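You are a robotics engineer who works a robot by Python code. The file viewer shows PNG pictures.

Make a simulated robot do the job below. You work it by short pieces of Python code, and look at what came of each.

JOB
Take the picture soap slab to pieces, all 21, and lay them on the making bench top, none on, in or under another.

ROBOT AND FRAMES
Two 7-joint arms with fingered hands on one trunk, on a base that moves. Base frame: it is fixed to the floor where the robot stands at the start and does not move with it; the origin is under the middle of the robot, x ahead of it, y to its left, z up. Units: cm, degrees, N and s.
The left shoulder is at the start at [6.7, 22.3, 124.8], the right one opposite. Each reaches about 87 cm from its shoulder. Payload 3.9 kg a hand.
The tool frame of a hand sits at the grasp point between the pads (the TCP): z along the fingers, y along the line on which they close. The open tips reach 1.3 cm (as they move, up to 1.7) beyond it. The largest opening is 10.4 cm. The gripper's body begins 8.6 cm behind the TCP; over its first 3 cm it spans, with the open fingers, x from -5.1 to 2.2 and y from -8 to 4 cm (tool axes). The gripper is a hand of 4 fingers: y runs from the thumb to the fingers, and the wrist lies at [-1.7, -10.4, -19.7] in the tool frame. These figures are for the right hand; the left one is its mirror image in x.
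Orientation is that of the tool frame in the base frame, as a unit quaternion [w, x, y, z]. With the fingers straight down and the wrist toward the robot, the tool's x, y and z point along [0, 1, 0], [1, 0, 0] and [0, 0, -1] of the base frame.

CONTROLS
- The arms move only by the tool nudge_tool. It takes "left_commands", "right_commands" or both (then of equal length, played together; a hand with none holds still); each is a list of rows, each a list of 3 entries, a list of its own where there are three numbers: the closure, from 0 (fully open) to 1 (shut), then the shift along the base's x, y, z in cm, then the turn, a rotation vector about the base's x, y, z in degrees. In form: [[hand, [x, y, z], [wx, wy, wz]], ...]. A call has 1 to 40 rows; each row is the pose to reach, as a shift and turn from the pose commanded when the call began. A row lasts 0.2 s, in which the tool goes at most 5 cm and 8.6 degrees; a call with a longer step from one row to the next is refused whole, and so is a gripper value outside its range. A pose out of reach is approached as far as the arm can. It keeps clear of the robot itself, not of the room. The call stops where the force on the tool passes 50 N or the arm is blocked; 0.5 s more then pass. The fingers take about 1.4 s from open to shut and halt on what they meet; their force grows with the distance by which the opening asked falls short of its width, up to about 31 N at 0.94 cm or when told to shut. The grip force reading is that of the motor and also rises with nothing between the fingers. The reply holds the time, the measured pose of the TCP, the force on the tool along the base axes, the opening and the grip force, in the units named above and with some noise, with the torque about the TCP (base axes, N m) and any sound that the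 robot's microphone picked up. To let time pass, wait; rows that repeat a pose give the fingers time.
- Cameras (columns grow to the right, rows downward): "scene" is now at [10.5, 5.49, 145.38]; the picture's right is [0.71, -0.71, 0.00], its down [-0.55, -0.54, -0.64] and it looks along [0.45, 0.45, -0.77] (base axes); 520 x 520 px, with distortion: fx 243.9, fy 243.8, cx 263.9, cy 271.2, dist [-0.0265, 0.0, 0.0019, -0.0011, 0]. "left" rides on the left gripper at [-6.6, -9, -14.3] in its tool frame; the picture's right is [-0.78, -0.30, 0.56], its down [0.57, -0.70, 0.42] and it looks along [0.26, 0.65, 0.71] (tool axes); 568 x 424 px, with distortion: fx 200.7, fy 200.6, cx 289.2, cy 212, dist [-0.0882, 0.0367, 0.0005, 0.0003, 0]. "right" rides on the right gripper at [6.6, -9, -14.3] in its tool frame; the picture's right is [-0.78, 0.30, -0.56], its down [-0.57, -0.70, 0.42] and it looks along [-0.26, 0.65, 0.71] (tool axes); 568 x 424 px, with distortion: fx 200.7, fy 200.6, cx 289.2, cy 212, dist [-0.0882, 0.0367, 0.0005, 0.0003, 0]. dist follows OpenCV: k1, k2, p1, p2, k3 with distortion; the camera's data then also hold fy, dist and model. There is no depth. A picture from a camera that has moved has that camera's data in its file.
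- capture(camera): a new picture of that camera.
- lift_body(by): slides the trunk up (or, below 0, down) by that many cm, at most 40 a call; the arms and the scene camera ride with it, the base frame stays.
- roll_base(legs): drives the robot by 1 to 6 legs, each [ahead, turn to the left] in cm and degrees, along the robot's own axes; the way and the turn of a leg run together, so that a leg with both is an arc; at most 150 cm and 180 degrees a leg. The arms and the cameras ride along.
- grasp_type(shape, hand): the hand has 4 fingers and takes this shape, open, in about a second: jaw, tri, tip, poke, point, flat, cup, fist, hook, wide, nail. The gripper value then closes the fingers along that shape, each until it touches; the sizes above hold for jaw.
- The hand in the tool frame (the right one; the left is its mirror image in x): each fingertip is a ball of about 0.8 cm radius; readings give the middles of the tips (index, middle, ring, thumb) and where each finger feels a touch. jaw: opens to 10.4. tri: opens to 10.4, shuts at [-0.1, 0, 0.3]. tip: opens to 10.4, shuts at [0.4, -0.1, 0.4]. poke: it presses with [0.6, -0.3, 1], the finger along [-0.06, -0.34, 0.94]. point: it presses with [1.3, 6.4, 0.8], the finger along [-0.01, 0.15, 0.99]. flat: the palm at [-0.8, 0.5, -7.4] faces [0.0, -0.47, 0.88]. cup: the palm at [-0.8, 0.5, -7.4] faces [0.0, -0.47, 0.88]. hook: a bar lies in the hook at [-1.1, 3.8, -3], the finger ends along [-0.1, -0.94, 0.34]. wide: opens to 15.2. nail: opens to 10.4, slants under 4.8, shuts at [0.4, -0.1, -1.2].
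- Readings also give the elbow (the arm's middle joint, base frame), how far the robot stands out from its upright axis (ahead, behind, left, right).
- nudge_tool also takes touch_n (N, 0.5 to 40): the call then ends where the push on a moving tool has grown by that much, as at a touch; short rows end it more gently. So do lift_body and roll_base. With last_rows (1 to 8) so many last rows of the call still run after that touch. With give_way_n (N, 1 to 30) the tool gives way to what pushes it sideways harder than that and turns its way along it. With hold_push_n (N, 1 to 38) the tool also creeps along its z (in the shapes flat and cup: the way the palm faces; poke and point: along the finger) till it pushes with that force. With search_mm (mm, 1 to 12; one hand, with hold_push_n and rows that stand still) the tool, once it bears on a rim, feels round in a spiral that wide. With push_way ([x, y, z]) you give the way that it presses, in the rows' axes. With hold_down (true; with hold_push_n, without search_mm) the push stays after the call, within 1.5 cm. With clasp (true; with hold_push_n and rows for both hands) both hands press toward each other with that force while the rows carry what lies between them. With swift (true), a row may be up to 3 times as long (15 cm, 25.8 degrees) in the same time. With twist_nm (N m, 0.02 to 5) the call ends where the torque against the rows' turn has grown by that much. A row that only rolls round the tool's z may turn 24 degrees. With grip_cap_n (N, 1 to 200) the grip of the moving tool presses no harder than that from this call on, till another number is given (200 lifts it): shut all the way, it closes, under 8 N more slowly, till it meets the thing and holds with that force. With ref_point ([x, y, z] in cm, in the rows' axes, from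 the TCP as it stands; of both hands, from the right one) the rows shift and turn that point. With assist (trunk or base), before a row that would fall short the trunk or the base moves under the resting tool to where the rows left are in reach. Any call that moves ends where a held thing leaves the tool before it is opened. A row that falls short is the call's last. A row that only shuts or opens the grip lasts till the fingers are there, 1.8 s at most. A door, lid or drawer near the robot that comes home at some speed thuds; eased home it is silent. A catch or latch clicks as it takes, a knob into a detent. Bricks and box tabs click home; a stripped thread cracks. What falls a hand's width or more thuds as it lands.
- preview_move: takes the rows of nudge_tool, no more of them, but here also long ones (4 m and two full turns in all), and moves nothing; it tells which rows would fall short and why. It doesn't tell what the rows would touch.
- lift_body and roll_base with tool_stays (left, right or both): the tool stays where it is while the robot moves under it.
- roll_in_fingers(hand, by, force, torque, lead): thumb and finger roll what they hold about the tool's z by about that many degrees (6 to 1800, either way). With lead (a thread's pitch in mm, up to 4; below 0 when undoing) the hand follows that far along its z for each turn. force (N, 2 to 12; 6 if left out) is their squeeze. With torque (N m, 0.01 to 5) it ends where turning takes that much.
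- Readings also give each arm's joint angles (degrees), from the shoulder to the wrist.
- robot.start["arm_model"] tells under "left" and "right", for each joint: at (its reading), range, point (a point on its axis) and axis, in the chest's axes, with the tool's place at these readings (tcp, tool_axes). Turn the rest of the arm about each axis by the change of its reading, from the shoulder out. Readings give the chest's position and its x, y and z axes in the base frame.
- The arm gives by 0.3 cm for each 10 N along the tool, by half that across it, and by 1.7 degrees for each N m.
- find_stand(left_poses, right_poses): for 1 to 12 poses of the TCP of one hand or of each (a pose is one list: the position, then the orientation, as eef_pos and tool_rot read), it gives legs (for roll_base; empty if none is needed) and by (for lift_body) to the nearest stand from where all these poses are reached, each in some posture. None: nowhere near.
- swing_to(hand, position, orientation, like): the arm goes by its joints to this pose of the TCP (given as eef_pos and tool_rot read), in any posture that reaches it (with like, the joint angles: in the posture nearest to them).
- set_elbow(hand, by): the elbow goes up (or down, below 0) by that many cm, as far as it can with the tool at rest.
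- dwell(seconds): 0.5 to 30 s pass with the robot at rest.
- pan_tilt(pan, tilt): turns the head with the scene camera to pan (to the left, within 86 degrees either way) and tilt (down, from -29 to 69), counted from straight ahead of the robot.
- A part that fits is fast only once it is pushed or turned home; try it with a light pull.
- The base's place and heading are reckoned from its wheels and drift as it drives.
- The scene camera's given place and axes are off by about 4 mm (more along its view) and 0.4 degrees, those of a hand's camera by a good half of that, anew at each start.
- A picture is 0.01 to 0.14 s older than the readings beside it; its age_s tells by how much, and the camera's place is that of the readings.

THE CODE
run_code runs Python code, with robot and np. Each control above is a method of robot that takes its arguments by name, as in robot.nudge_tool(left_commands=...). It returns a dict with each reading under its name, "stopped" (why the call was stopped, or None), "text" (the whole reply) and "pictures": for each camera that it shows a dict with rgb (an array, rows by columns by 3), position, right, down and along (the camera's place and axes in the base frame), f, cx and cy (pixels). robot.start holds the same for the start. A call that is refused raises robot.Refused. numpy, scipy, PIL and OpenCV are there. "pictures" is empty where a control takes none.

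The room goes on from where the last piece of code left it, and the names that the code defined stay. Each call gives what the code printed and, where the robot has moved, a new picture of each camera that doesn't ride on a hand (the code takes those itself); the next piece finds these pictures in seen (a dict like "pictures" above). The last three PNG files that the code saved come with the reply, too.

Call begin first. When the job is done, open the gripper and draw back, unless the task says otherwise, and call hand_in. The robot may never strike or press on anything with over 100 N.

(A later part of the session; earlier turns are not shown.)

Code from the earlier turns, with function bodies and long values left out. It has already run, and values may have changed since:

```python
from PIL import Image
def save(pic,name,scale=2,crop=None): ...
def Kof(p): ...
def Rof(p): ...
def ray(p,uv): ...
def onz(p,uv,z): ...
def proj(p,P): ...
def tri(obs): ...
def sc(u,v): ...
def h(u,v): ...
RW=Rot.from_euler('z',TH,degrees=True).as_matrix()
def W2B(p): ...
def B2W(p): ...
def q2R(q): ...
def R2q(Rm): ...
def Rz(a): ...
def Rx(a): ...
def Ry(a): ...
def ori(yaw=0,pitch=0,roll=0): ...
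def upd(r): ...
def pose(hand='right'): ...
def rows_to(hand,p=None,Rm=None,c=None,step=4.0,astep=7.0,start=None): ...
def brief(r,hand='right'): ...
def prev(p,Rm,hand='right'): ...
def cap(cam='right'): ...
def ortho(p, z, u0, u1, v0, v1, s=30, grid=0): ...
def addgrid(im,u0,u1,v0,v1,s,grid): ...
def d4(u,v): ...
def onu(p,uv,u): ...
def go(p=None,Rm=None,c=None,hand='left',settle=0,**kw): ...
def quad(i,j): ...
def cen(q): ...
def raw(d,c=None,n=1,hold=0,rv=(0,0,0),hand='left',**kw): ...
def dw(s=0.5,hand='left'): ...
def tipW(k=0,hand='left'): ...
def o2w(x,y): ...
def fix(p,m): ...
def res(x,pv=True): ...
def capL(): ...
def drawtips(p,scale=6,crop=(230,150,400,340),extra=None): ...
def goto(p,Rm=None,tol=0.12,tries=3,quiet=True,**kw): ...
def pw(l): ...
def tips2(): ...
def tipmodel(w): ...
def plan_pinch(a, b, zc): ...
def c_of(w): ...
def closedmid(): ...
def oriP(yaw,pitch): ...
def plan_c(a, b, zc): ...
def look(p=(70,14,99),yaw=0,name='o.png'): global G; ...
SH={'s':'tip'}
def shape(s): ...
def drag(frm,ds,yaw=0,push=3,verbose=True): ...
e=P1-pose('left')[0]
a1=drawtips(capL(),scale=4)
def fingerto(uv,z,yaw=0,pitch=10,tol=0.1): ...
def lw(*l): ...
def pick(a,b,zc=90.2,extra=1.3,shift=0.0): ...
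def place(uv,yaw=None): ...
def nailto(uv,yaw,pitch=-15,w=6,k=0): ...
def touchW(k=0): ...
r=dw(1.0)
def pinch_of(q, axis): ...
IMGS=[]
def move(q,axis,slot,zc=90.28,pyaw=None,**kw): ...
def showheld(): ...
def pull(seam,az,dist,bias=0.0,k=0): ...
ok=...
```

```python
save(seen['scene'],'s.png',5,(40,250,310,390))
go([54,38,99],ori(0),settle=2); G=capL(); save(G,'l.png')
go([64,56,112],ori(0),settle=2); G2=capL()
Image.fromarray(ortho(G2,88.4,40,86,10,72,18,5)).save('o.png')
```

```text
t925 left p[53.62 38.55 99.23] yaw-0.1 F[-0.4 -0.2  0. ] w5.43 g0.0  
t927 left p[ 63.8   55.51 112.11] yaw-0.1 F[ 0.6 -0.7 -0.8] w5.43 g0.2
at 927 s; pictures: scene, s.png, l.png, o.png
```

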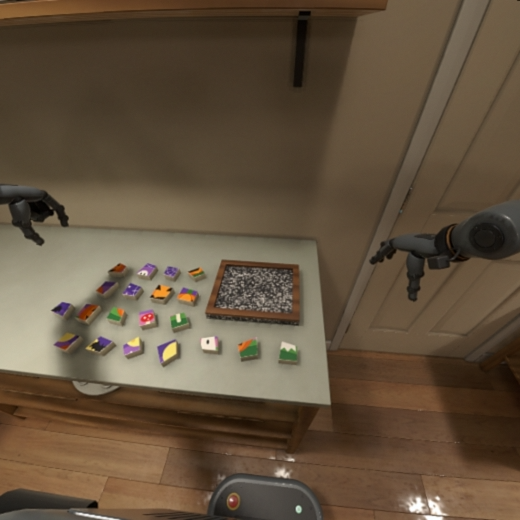

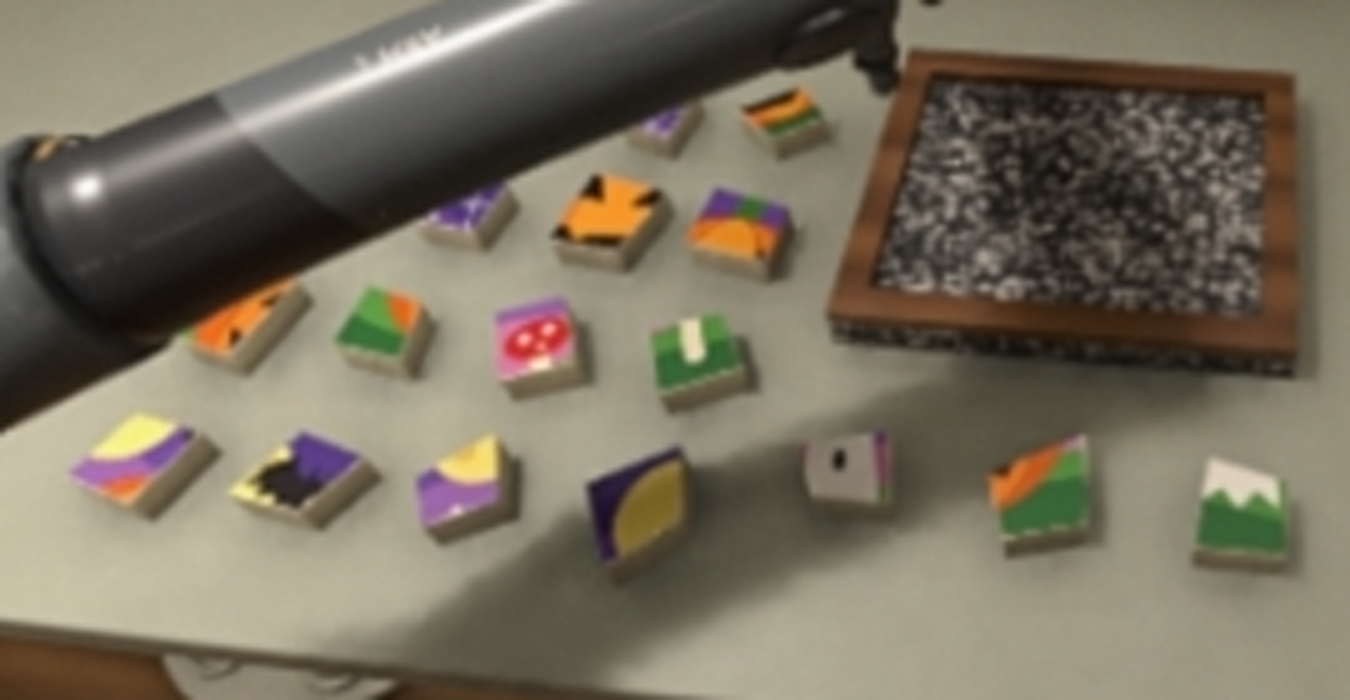

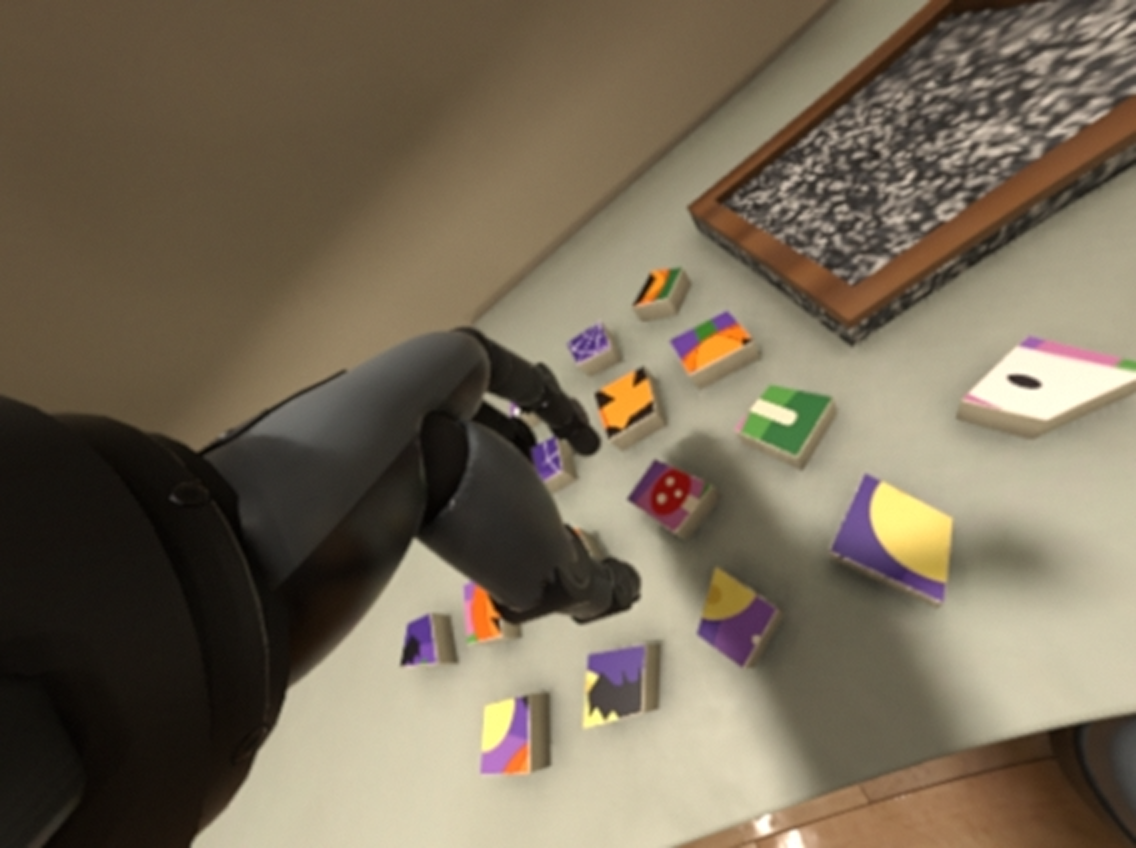

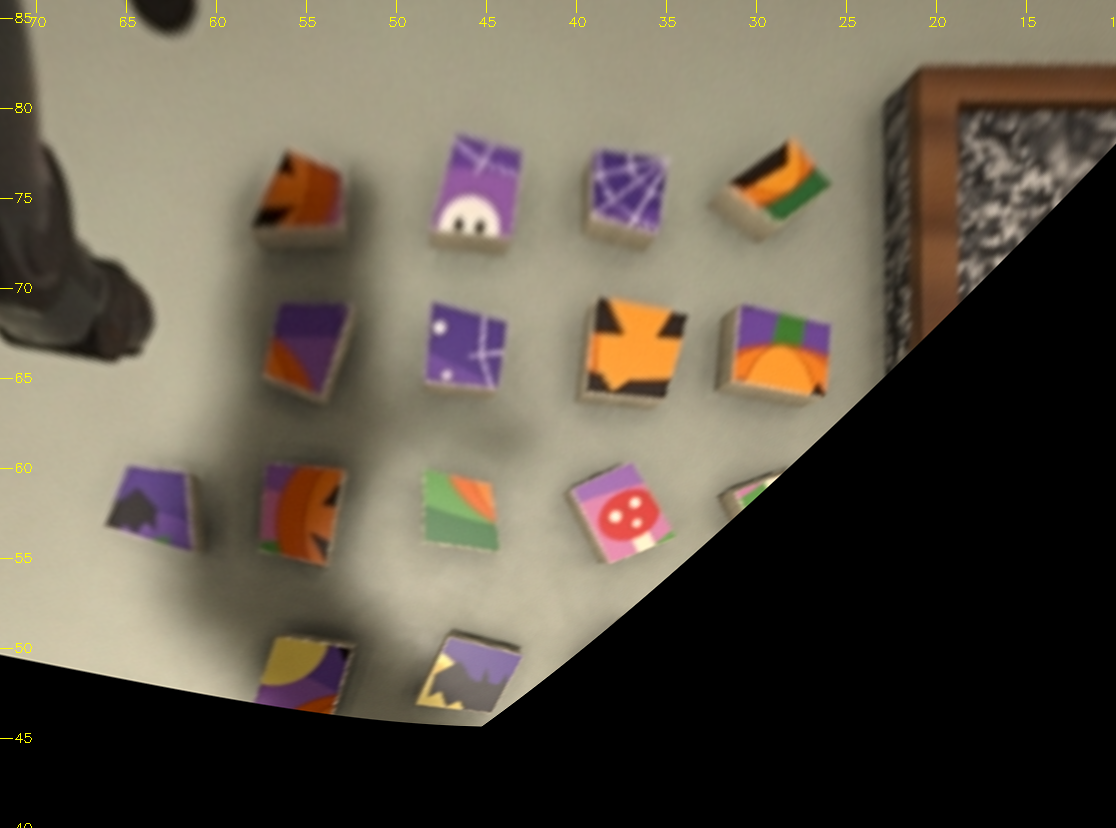

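```python
go([62,9,100],ori(5),c=c_of(3.3),quiet=True,settle=2)
P,Rm,w,yaw=plan_pinch((60.35,8),(62.38,8),89.2)
mid=P+Rm@(sum(tipmodel(w))/2); Rm2=Rm@Rx(-7); P=mid-Rm2@(sum(tipmodel(w))/2)
goto(P+[0,0,2.2],Rm2,quiet=False); tips2()
e=P-pose('left')[0]
r=raw(e+[0,0,-0.2],n=14,touch_n=2.5); brief(r,'left'); tips2(); print(touchW(0),touchW(3))
r=raw([0,0,0.05],c=1.0,hold=3,grip_cap_n=14); brief(r,'left'); tips2(); print(touchW(0),touchW(3))
a1=drawtips(capL(),scale=4)
Image.fromarray(a1).save('l.png')
```

```text
Traceback (most recent call last):
  File "code65", line 5, in <module>
    goto(P+[0,0,2.2],Rm2,quiet=False); tips2()
    ~~~~^^^^^^^^^^^^^^^^^^^^^^^^^^^^^
  File "code19", line 13, in goto
    r=raw(e*0.8,hold=1)
  File "code14", line 6, in raw
    return upd(robot.nudge_tool(**{hand+'_commands':rows},**kw))
               ~~~~~~~~~~~~~~~~^^^^^^^^^^^^^^^^^^^^^^^^^^^^^^^^
Refused: row 1 steps farther than a row can; nothing moved
at 929 s; pictures: scene
```

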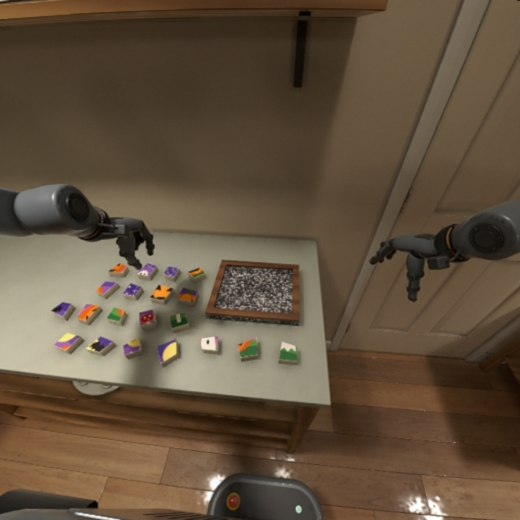

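```python
r=dw(); print(r['left_joint angles'], B2W(r['left_elbow']))
print(robot.preview_move(left_commands=rows_to('left',[62,9,100],ori(5)))['text'])
```

```text
t930 left p[ 63.43  34.58 105.96] yaw1.7 F[-0.8  0.  -0.7] w3.4 g0.1  
[-25.6, 146.8, -6.0, 107.8, -26.6, 10.5, 170.9] [ 25.07640424  39.27170674 146.16      ]
left hand would fall short: row 1, 2, 3, 4, 5, 6, 7 (row 1: joint 2, 7 at its end (1 is at the shoulder); short by 2.9 cm and 1.0 degrees; another posture of the arm reaches the last pose; with assist the robot looks for a place from which the rows are in reach)
left fingertips at the last pose, as now bent (base frame): [[54.5, 35.1, 99.6], [51.2, 35.4, 104.6], [50.0, 36.9, 105.4], [49.9, 33.4, 99.7]]
at 930 s; pictures: scene
```

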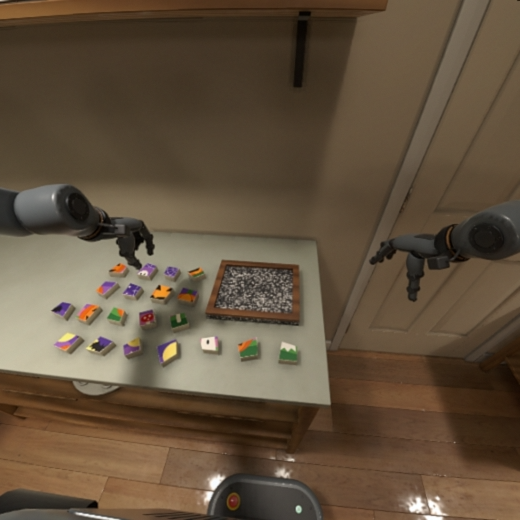

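```python
r=upd(robot.swing_to(hand='left',position=W2B([60,30,110]).tolist(),orientation=[float(x) for x in R2q(RW@ori(0))],like=[20,50,-20,115,40,-85,40]))
brief(r,'left'); print(r['left_joint angles'], B2W(r['left_elbow']))
print(robot.preview_move(left_commands=rows_to('left',P+[0,0,2.2],Rm2))['text'])
```

```text
t933 left p[ 59.99  30.01 109.94] yaw0.1 F[ 0.5 -0.3 -0.9] w3.4 g0.0  
[12.5, 67.8, -2.2, 133.9, 54.5, -85.7, 43.9] [ 22.92225261  49.01495726 114.78      ]
every row is in reach
left fingertips at the last pose, as now bent (base frame): [[54.4, 34.4, 91.8], [50.5, 33.7, 96.3], [49.0, 34.9, 97.1], [50.2, 32.0, 91.2]]
at 933 s; pictures: scene
```

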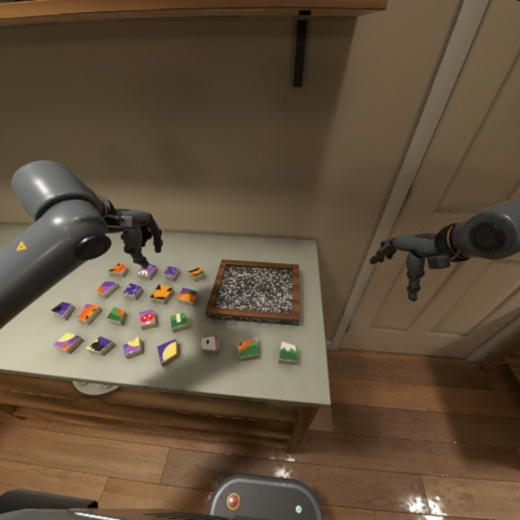

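```python
r=go(P+[0,0,8],Rm2,settle=1)
assert np.linalg.norm(pose('left')[0]-(P+[0,0,8]))<1
goto(P+[0,0,2.2],Rm2,quiet=False); tips2()
e=P-pose('left')[0]
r=raw(e+[0,0,-0.2],n=14,touch_n=2.5); brief(r,'left'); tips2(); print(touchW(0),touchW(3))
r=raw([0,0,0.05],c=1.0,hold=3,grip_cap_n=14); brief(r,'left'); tips2(); print(touchW(0),touchW(3))
a1=drawtips(capL(),scale=4)
Image.fromarray(a1).save('l.png')
```

```text
t935 left p[61.33  8.36 97.6 ] yaw15.1 F[-0.6 -0.3 -0.2] w3.4 g0.1  
t938 left p[61.38  8.49 91.66] yaw15.2 F[ 0.5 -0.   0.5] w3.4 g0.0  
  idx [63.9   8.17 91.64] thumb [59.03  7.82 90.96]
t941 left p[61.29  8.37 89.38] yaw15.1 F[ 0.9 -0.2  0. ] w3.4 g0.1  
  idx [63.81  8.05 89.35] thumb [58.94  7.71 88.68]
None None
t943 left p[61.23  8.37 89.56] yaw15.2 F[ 0.6 -0.5  0.5] w1.63 g14.1  {'left_touch': [[-0.68, 0.98, 0.54], None, None, [-0.14, -0.95, 0.28]]}
  idx [62.84  8.   89.33] thumb [59.85  8.07 89.17]
[62.42  7.98 89.17] [60.4   7.99 89.14]
at 943 s; pictures: scene, l.png
```

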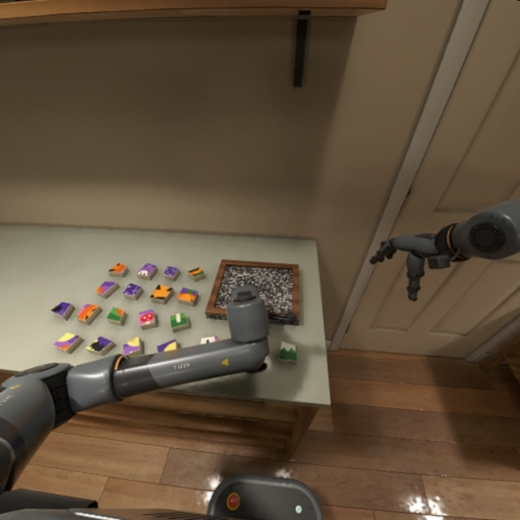

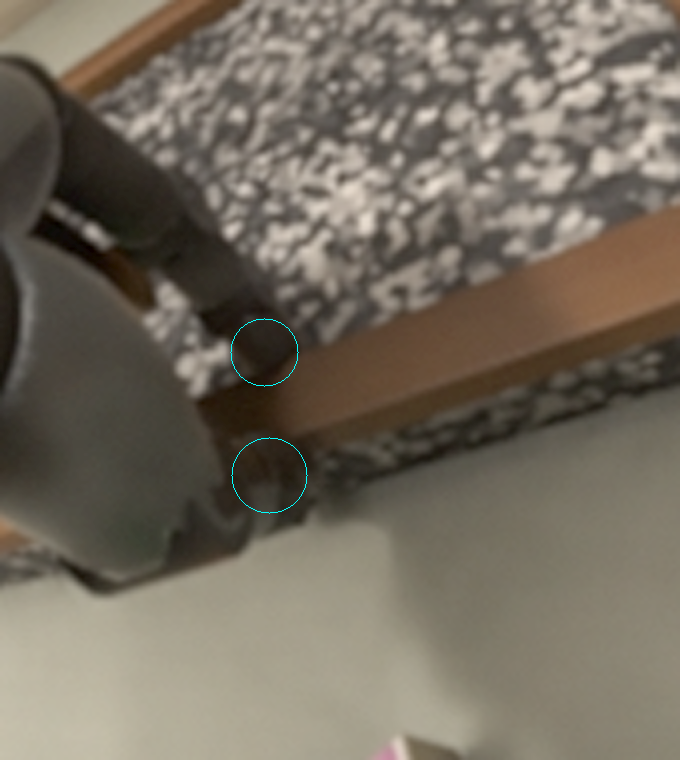

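```python
for i in range(6):
    r=raw([0,0,0.1],hold=3); brief(r,'left')
    if r['stopped'] or r['left_ft_force'][2]<-5.5 or r['left_grip_width']<1.2: break
a2=drawtips(capL(),scale=4)
Image.fromarray(np.hstack([a1,a2])).save('l.png')
```

```text
t944 left p[61.21  8.37 89.58] yaw15.2 F[ 0.9 -0.3  1.3] w1.5 g14.3  {'left_touch': [[-0.68, 1.04, 0.6], None, None, [-0.06, -0.93, 0.26]]}
t945 left p[61.4   8.31 89.6 ] yaw15.2 F[ 0.7 -2.8 -1.7] w1.46 g14.0  {'left_touch': [[-0.75, 0.89, 0.63], None, None, [-0.14, -0.93, 0.48]]}
t946 left p[61.41  8.32 89.61] yaw15.2 F[ 0.4 -3.1 -2.7] w1.45 g13.8  {'left_touch': [[-0.7, 0.9, 0.61], None, None, [-0.11, -0.93, 0.39]]}
t946 left p[61.38  8.39 89.58] yaw15.1 F[-0.8 -3.2 -4. ] w1.45 g13.6  {'left_touch': [[-0.71, 0.87, 0.61], None, None, [-0.14, -1.0, 0.41]]}
t948 left p[61.1   8.22 90.2 ] yaw15.1 F[-1.9 -1.4  0.6] w1.31 g13.7 STOP:stopped in row 4 (left hand): the held thing left the tool; the commanded pose is now the measured one
at 948 s; pictures: scene, l.png
```

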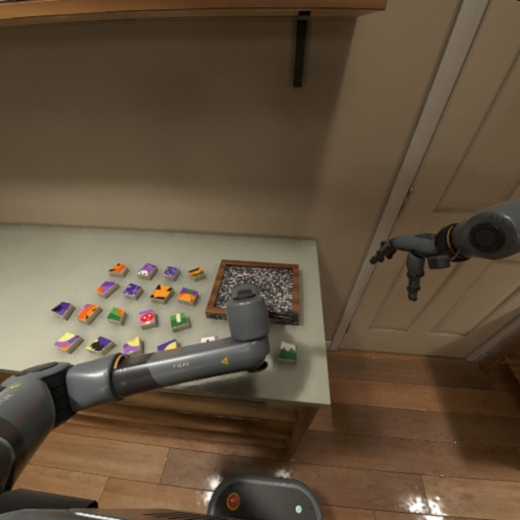

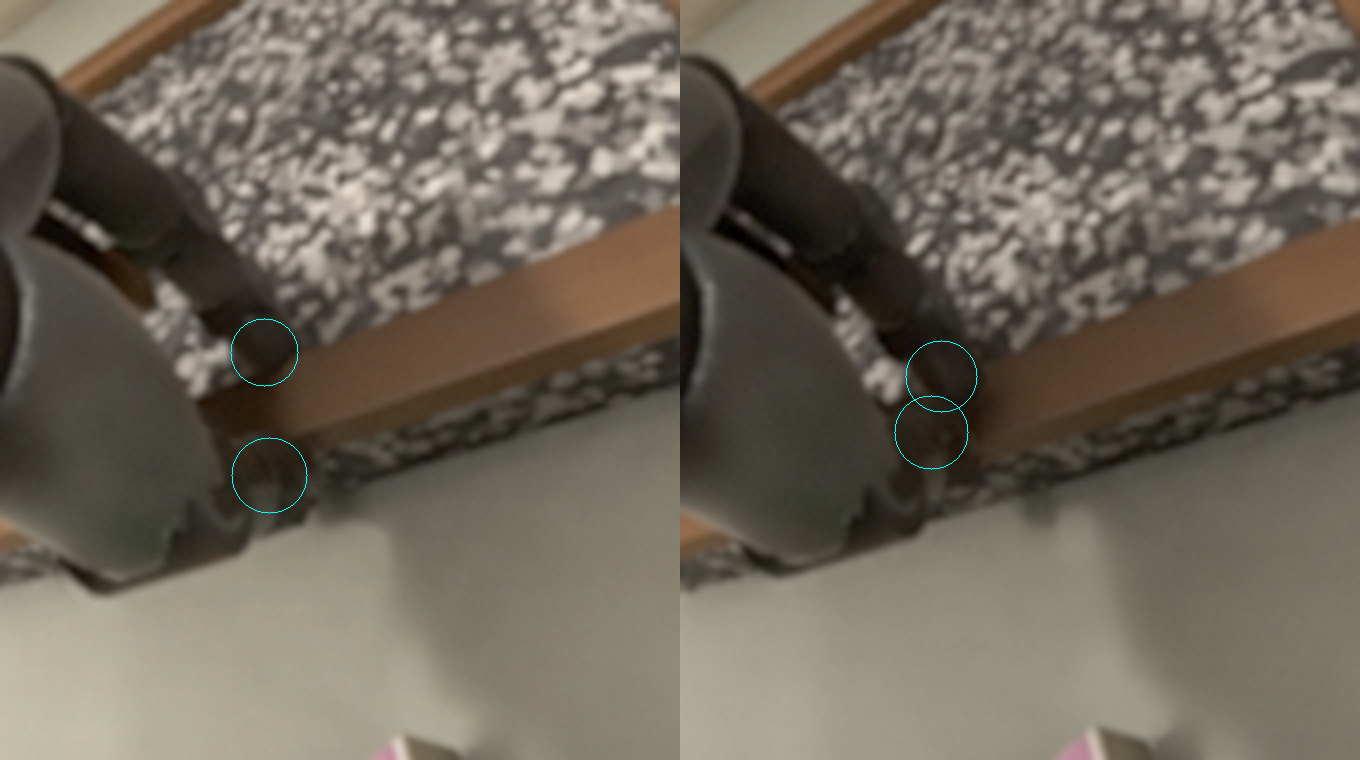

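```python
r=raw([0,0,5],n=3); r=raw([0,0,8],n=3,c=0.0)
upd(robot.grasp_type(shape='jaw',hand='left')); SH['s']='jaw'
go([52,20,110],ori(0),settle=1)
r=upd(robot.roll_base(legs=[[-22,0]])); print(r['stopped'],r['robot x, y, heading']); brief(r,'left'); brief(r,'right')
ims=[]
for pan,tilt in [(75,25),(25,15),(-45,25),(-85,25)]:
    robot.pan_tilt(pan=pan,tilt=tilt)
    ims.append(robot.capture(camera='scene')['pictures']['scene']['rgb'])
save(np.vstack([np.hstack(ims[:2]),np.hstack(ims[2:])]),'a.png',1.3)
upd(robot.pan_tilt(pan=18,tilt=42))
save(cap('left'),'l.png')
```

```text
t953 left p[ 54.41  17.01 108.12] yaw4.1 F[ 0.2  0.1 -0.6] w9.45 g0.0  
None [-11.39, -5.36, 25.7]
t956 left p[ 32.66  16.67 108.08] yaw4.1 F[-0.4  0.5 -0.3] w9.45 g0.0  
t956 right p[ 41.42 -24.2  105.7 ] yaw24.3 F[ 0.5 -0.   1.2] w10.36 g0.0
at 971 s; pictures: scene, a.png, l.png
```

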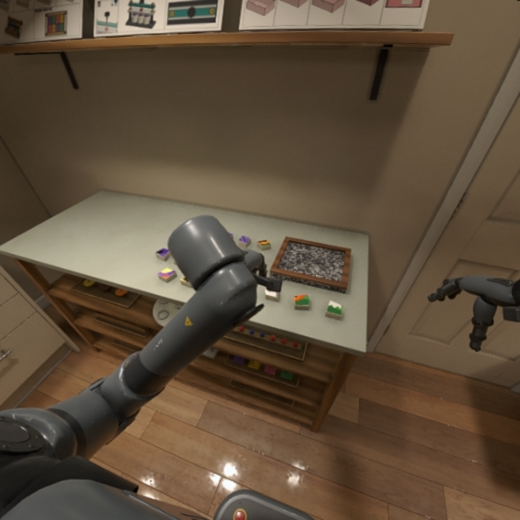

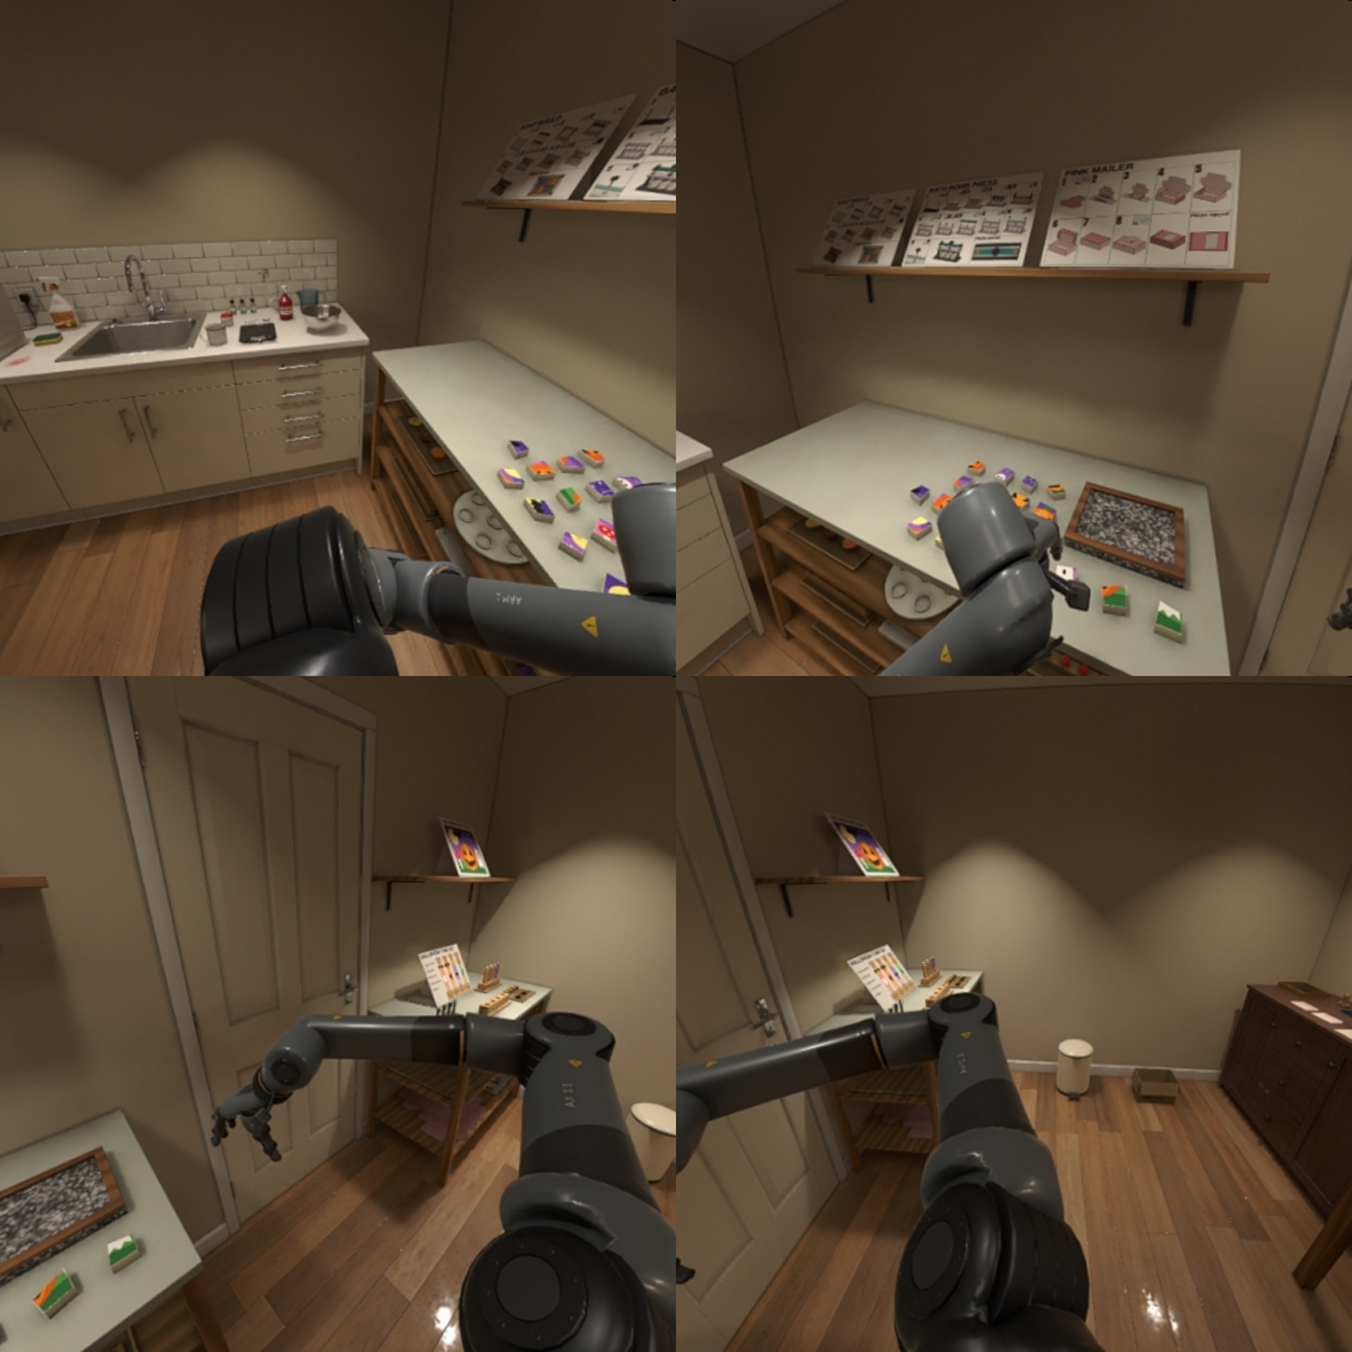

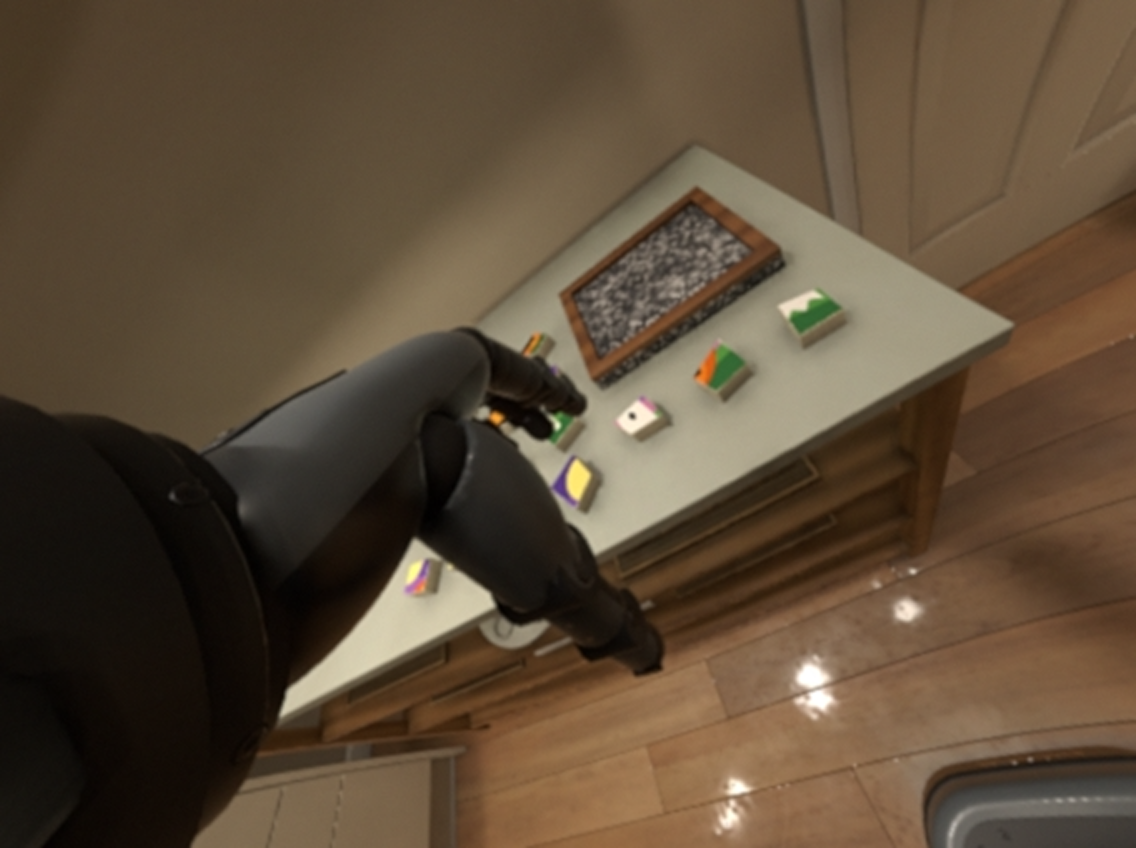

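```python
upd(robot.dwell(seconds=0.5))
t=robot.preview_move(left_commands=rows_to('left',[22,58,106],ori(0)))['text']; print(t[:200])
r=go([22,58,106],ori(0),c=0.0,settle=2)
upd(robot.pan_tilt(pan=22,tilt=36))
S=cap('scene'); save(S,'s.png',5,(130,220,410,370))
```

```text
left hand would fall short: row 1, 2, 3, 4, 5, 6, 7, 8, 9, 10, 11 (row 1: joint 4, 6 at its end (1 is at the shoulder); short by 2.8 cm and 0.0 degrees; another posture of the arm reaches the last pos
t975 left p[ 31.54  20.81 107.55] yaw4.2 F[1.  0.7 0. ] w9.45 g0.0
at 977 s; pictures: scene, s.png
```

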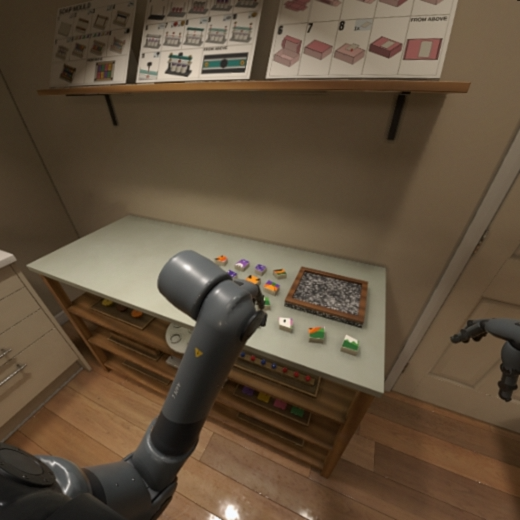

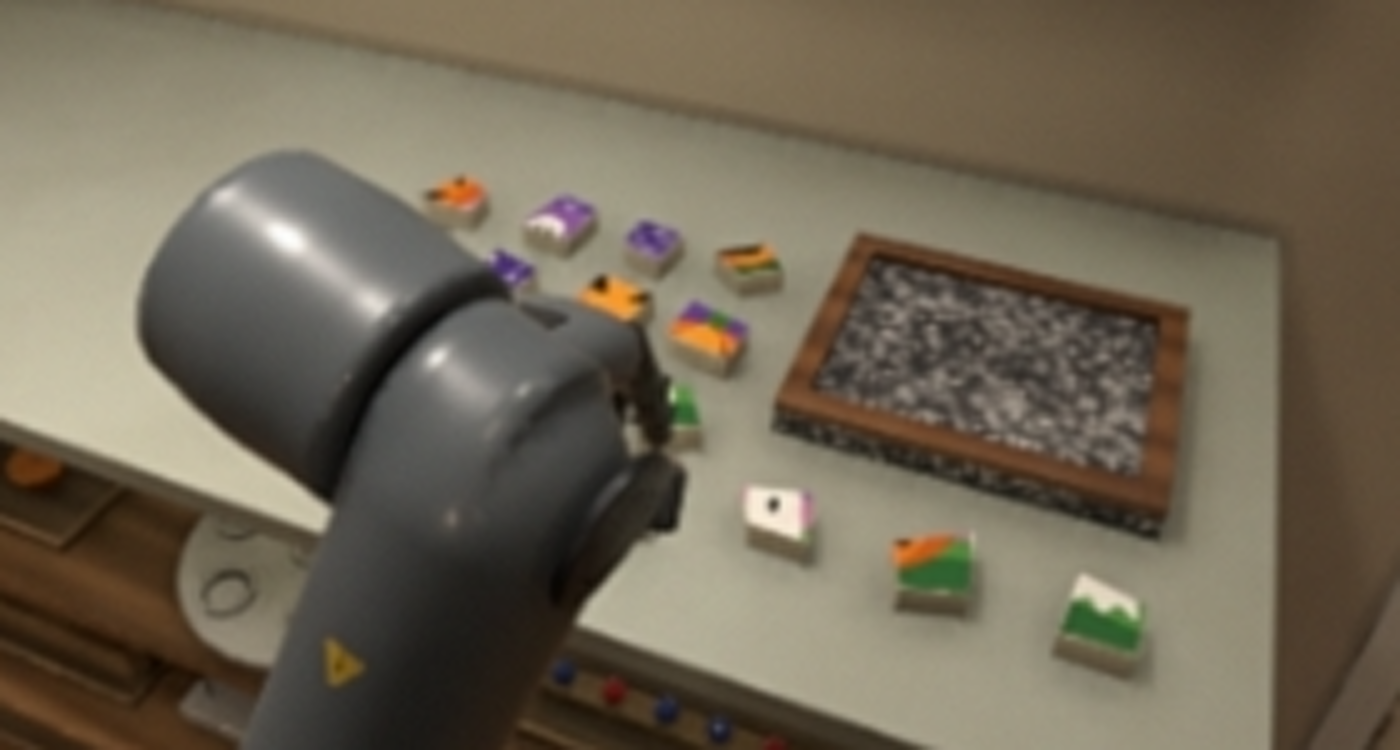

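```python
r=upd(robot.swing_to(hand='left',position=W2B([24,52,114]).tolist(),orientation=[float(x) for x in R2q(RW@ori(0))],like=[-9.8,58.0,44.8,133.8,72.0,-99.8,17.0]))
brief(r,'left'); brief(r,'right')
S=cap('scene'); save(S,'s.png',5,(130,220,410,370))
```

```text
t982 left p[ 24.02  52.06 114.03] yaw0.2 F[ 0.2 -0.8  0. ] w9.45 g0.1  
t982 right p[ 41.36 -24.22 105.73] yaw24.3 F[-0.5  0.3 -0.2] w10.36 g0.0
at 982 s; pictures: scene, s.png
```

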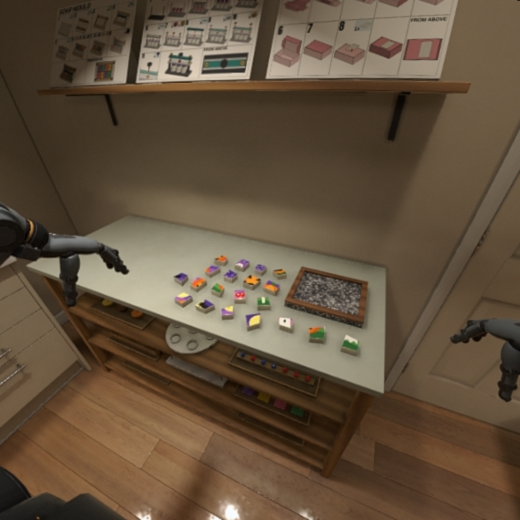

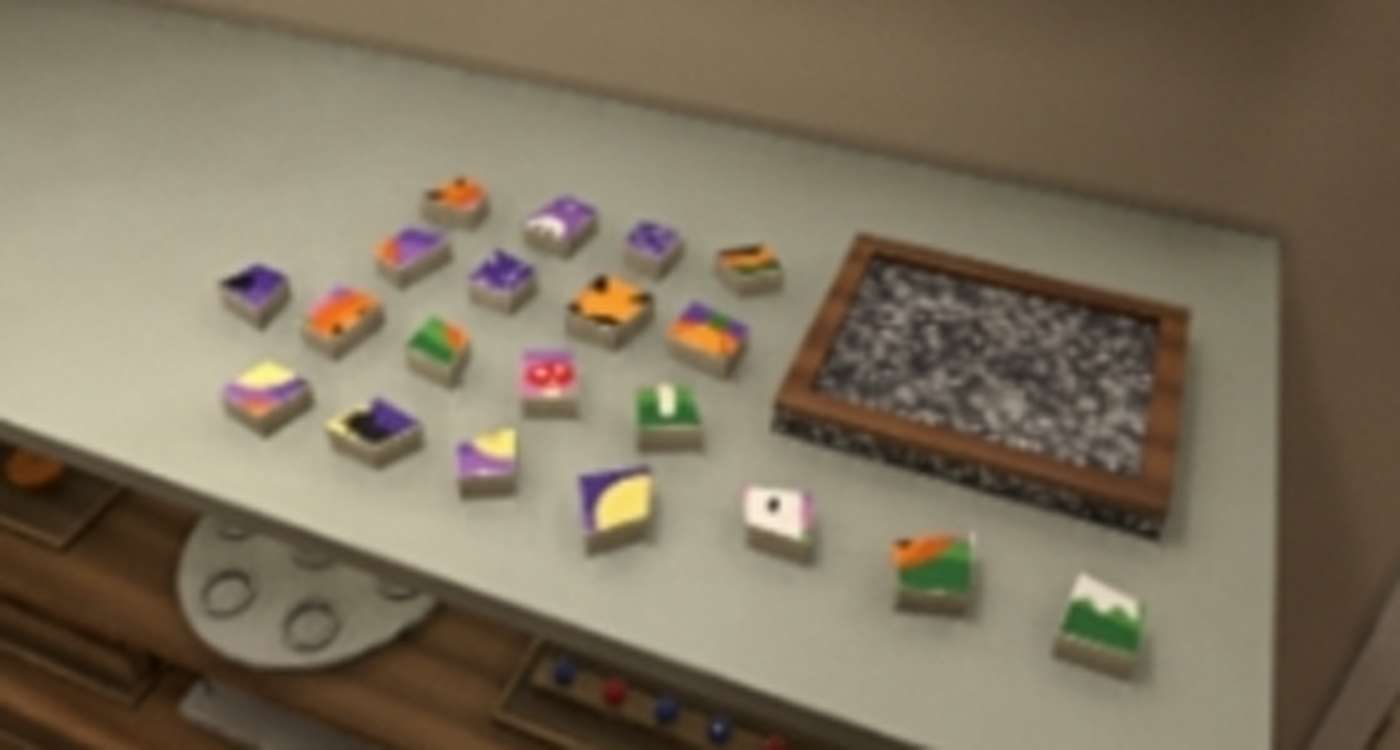

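Request:
hand_in()

```text
Handed in.
```

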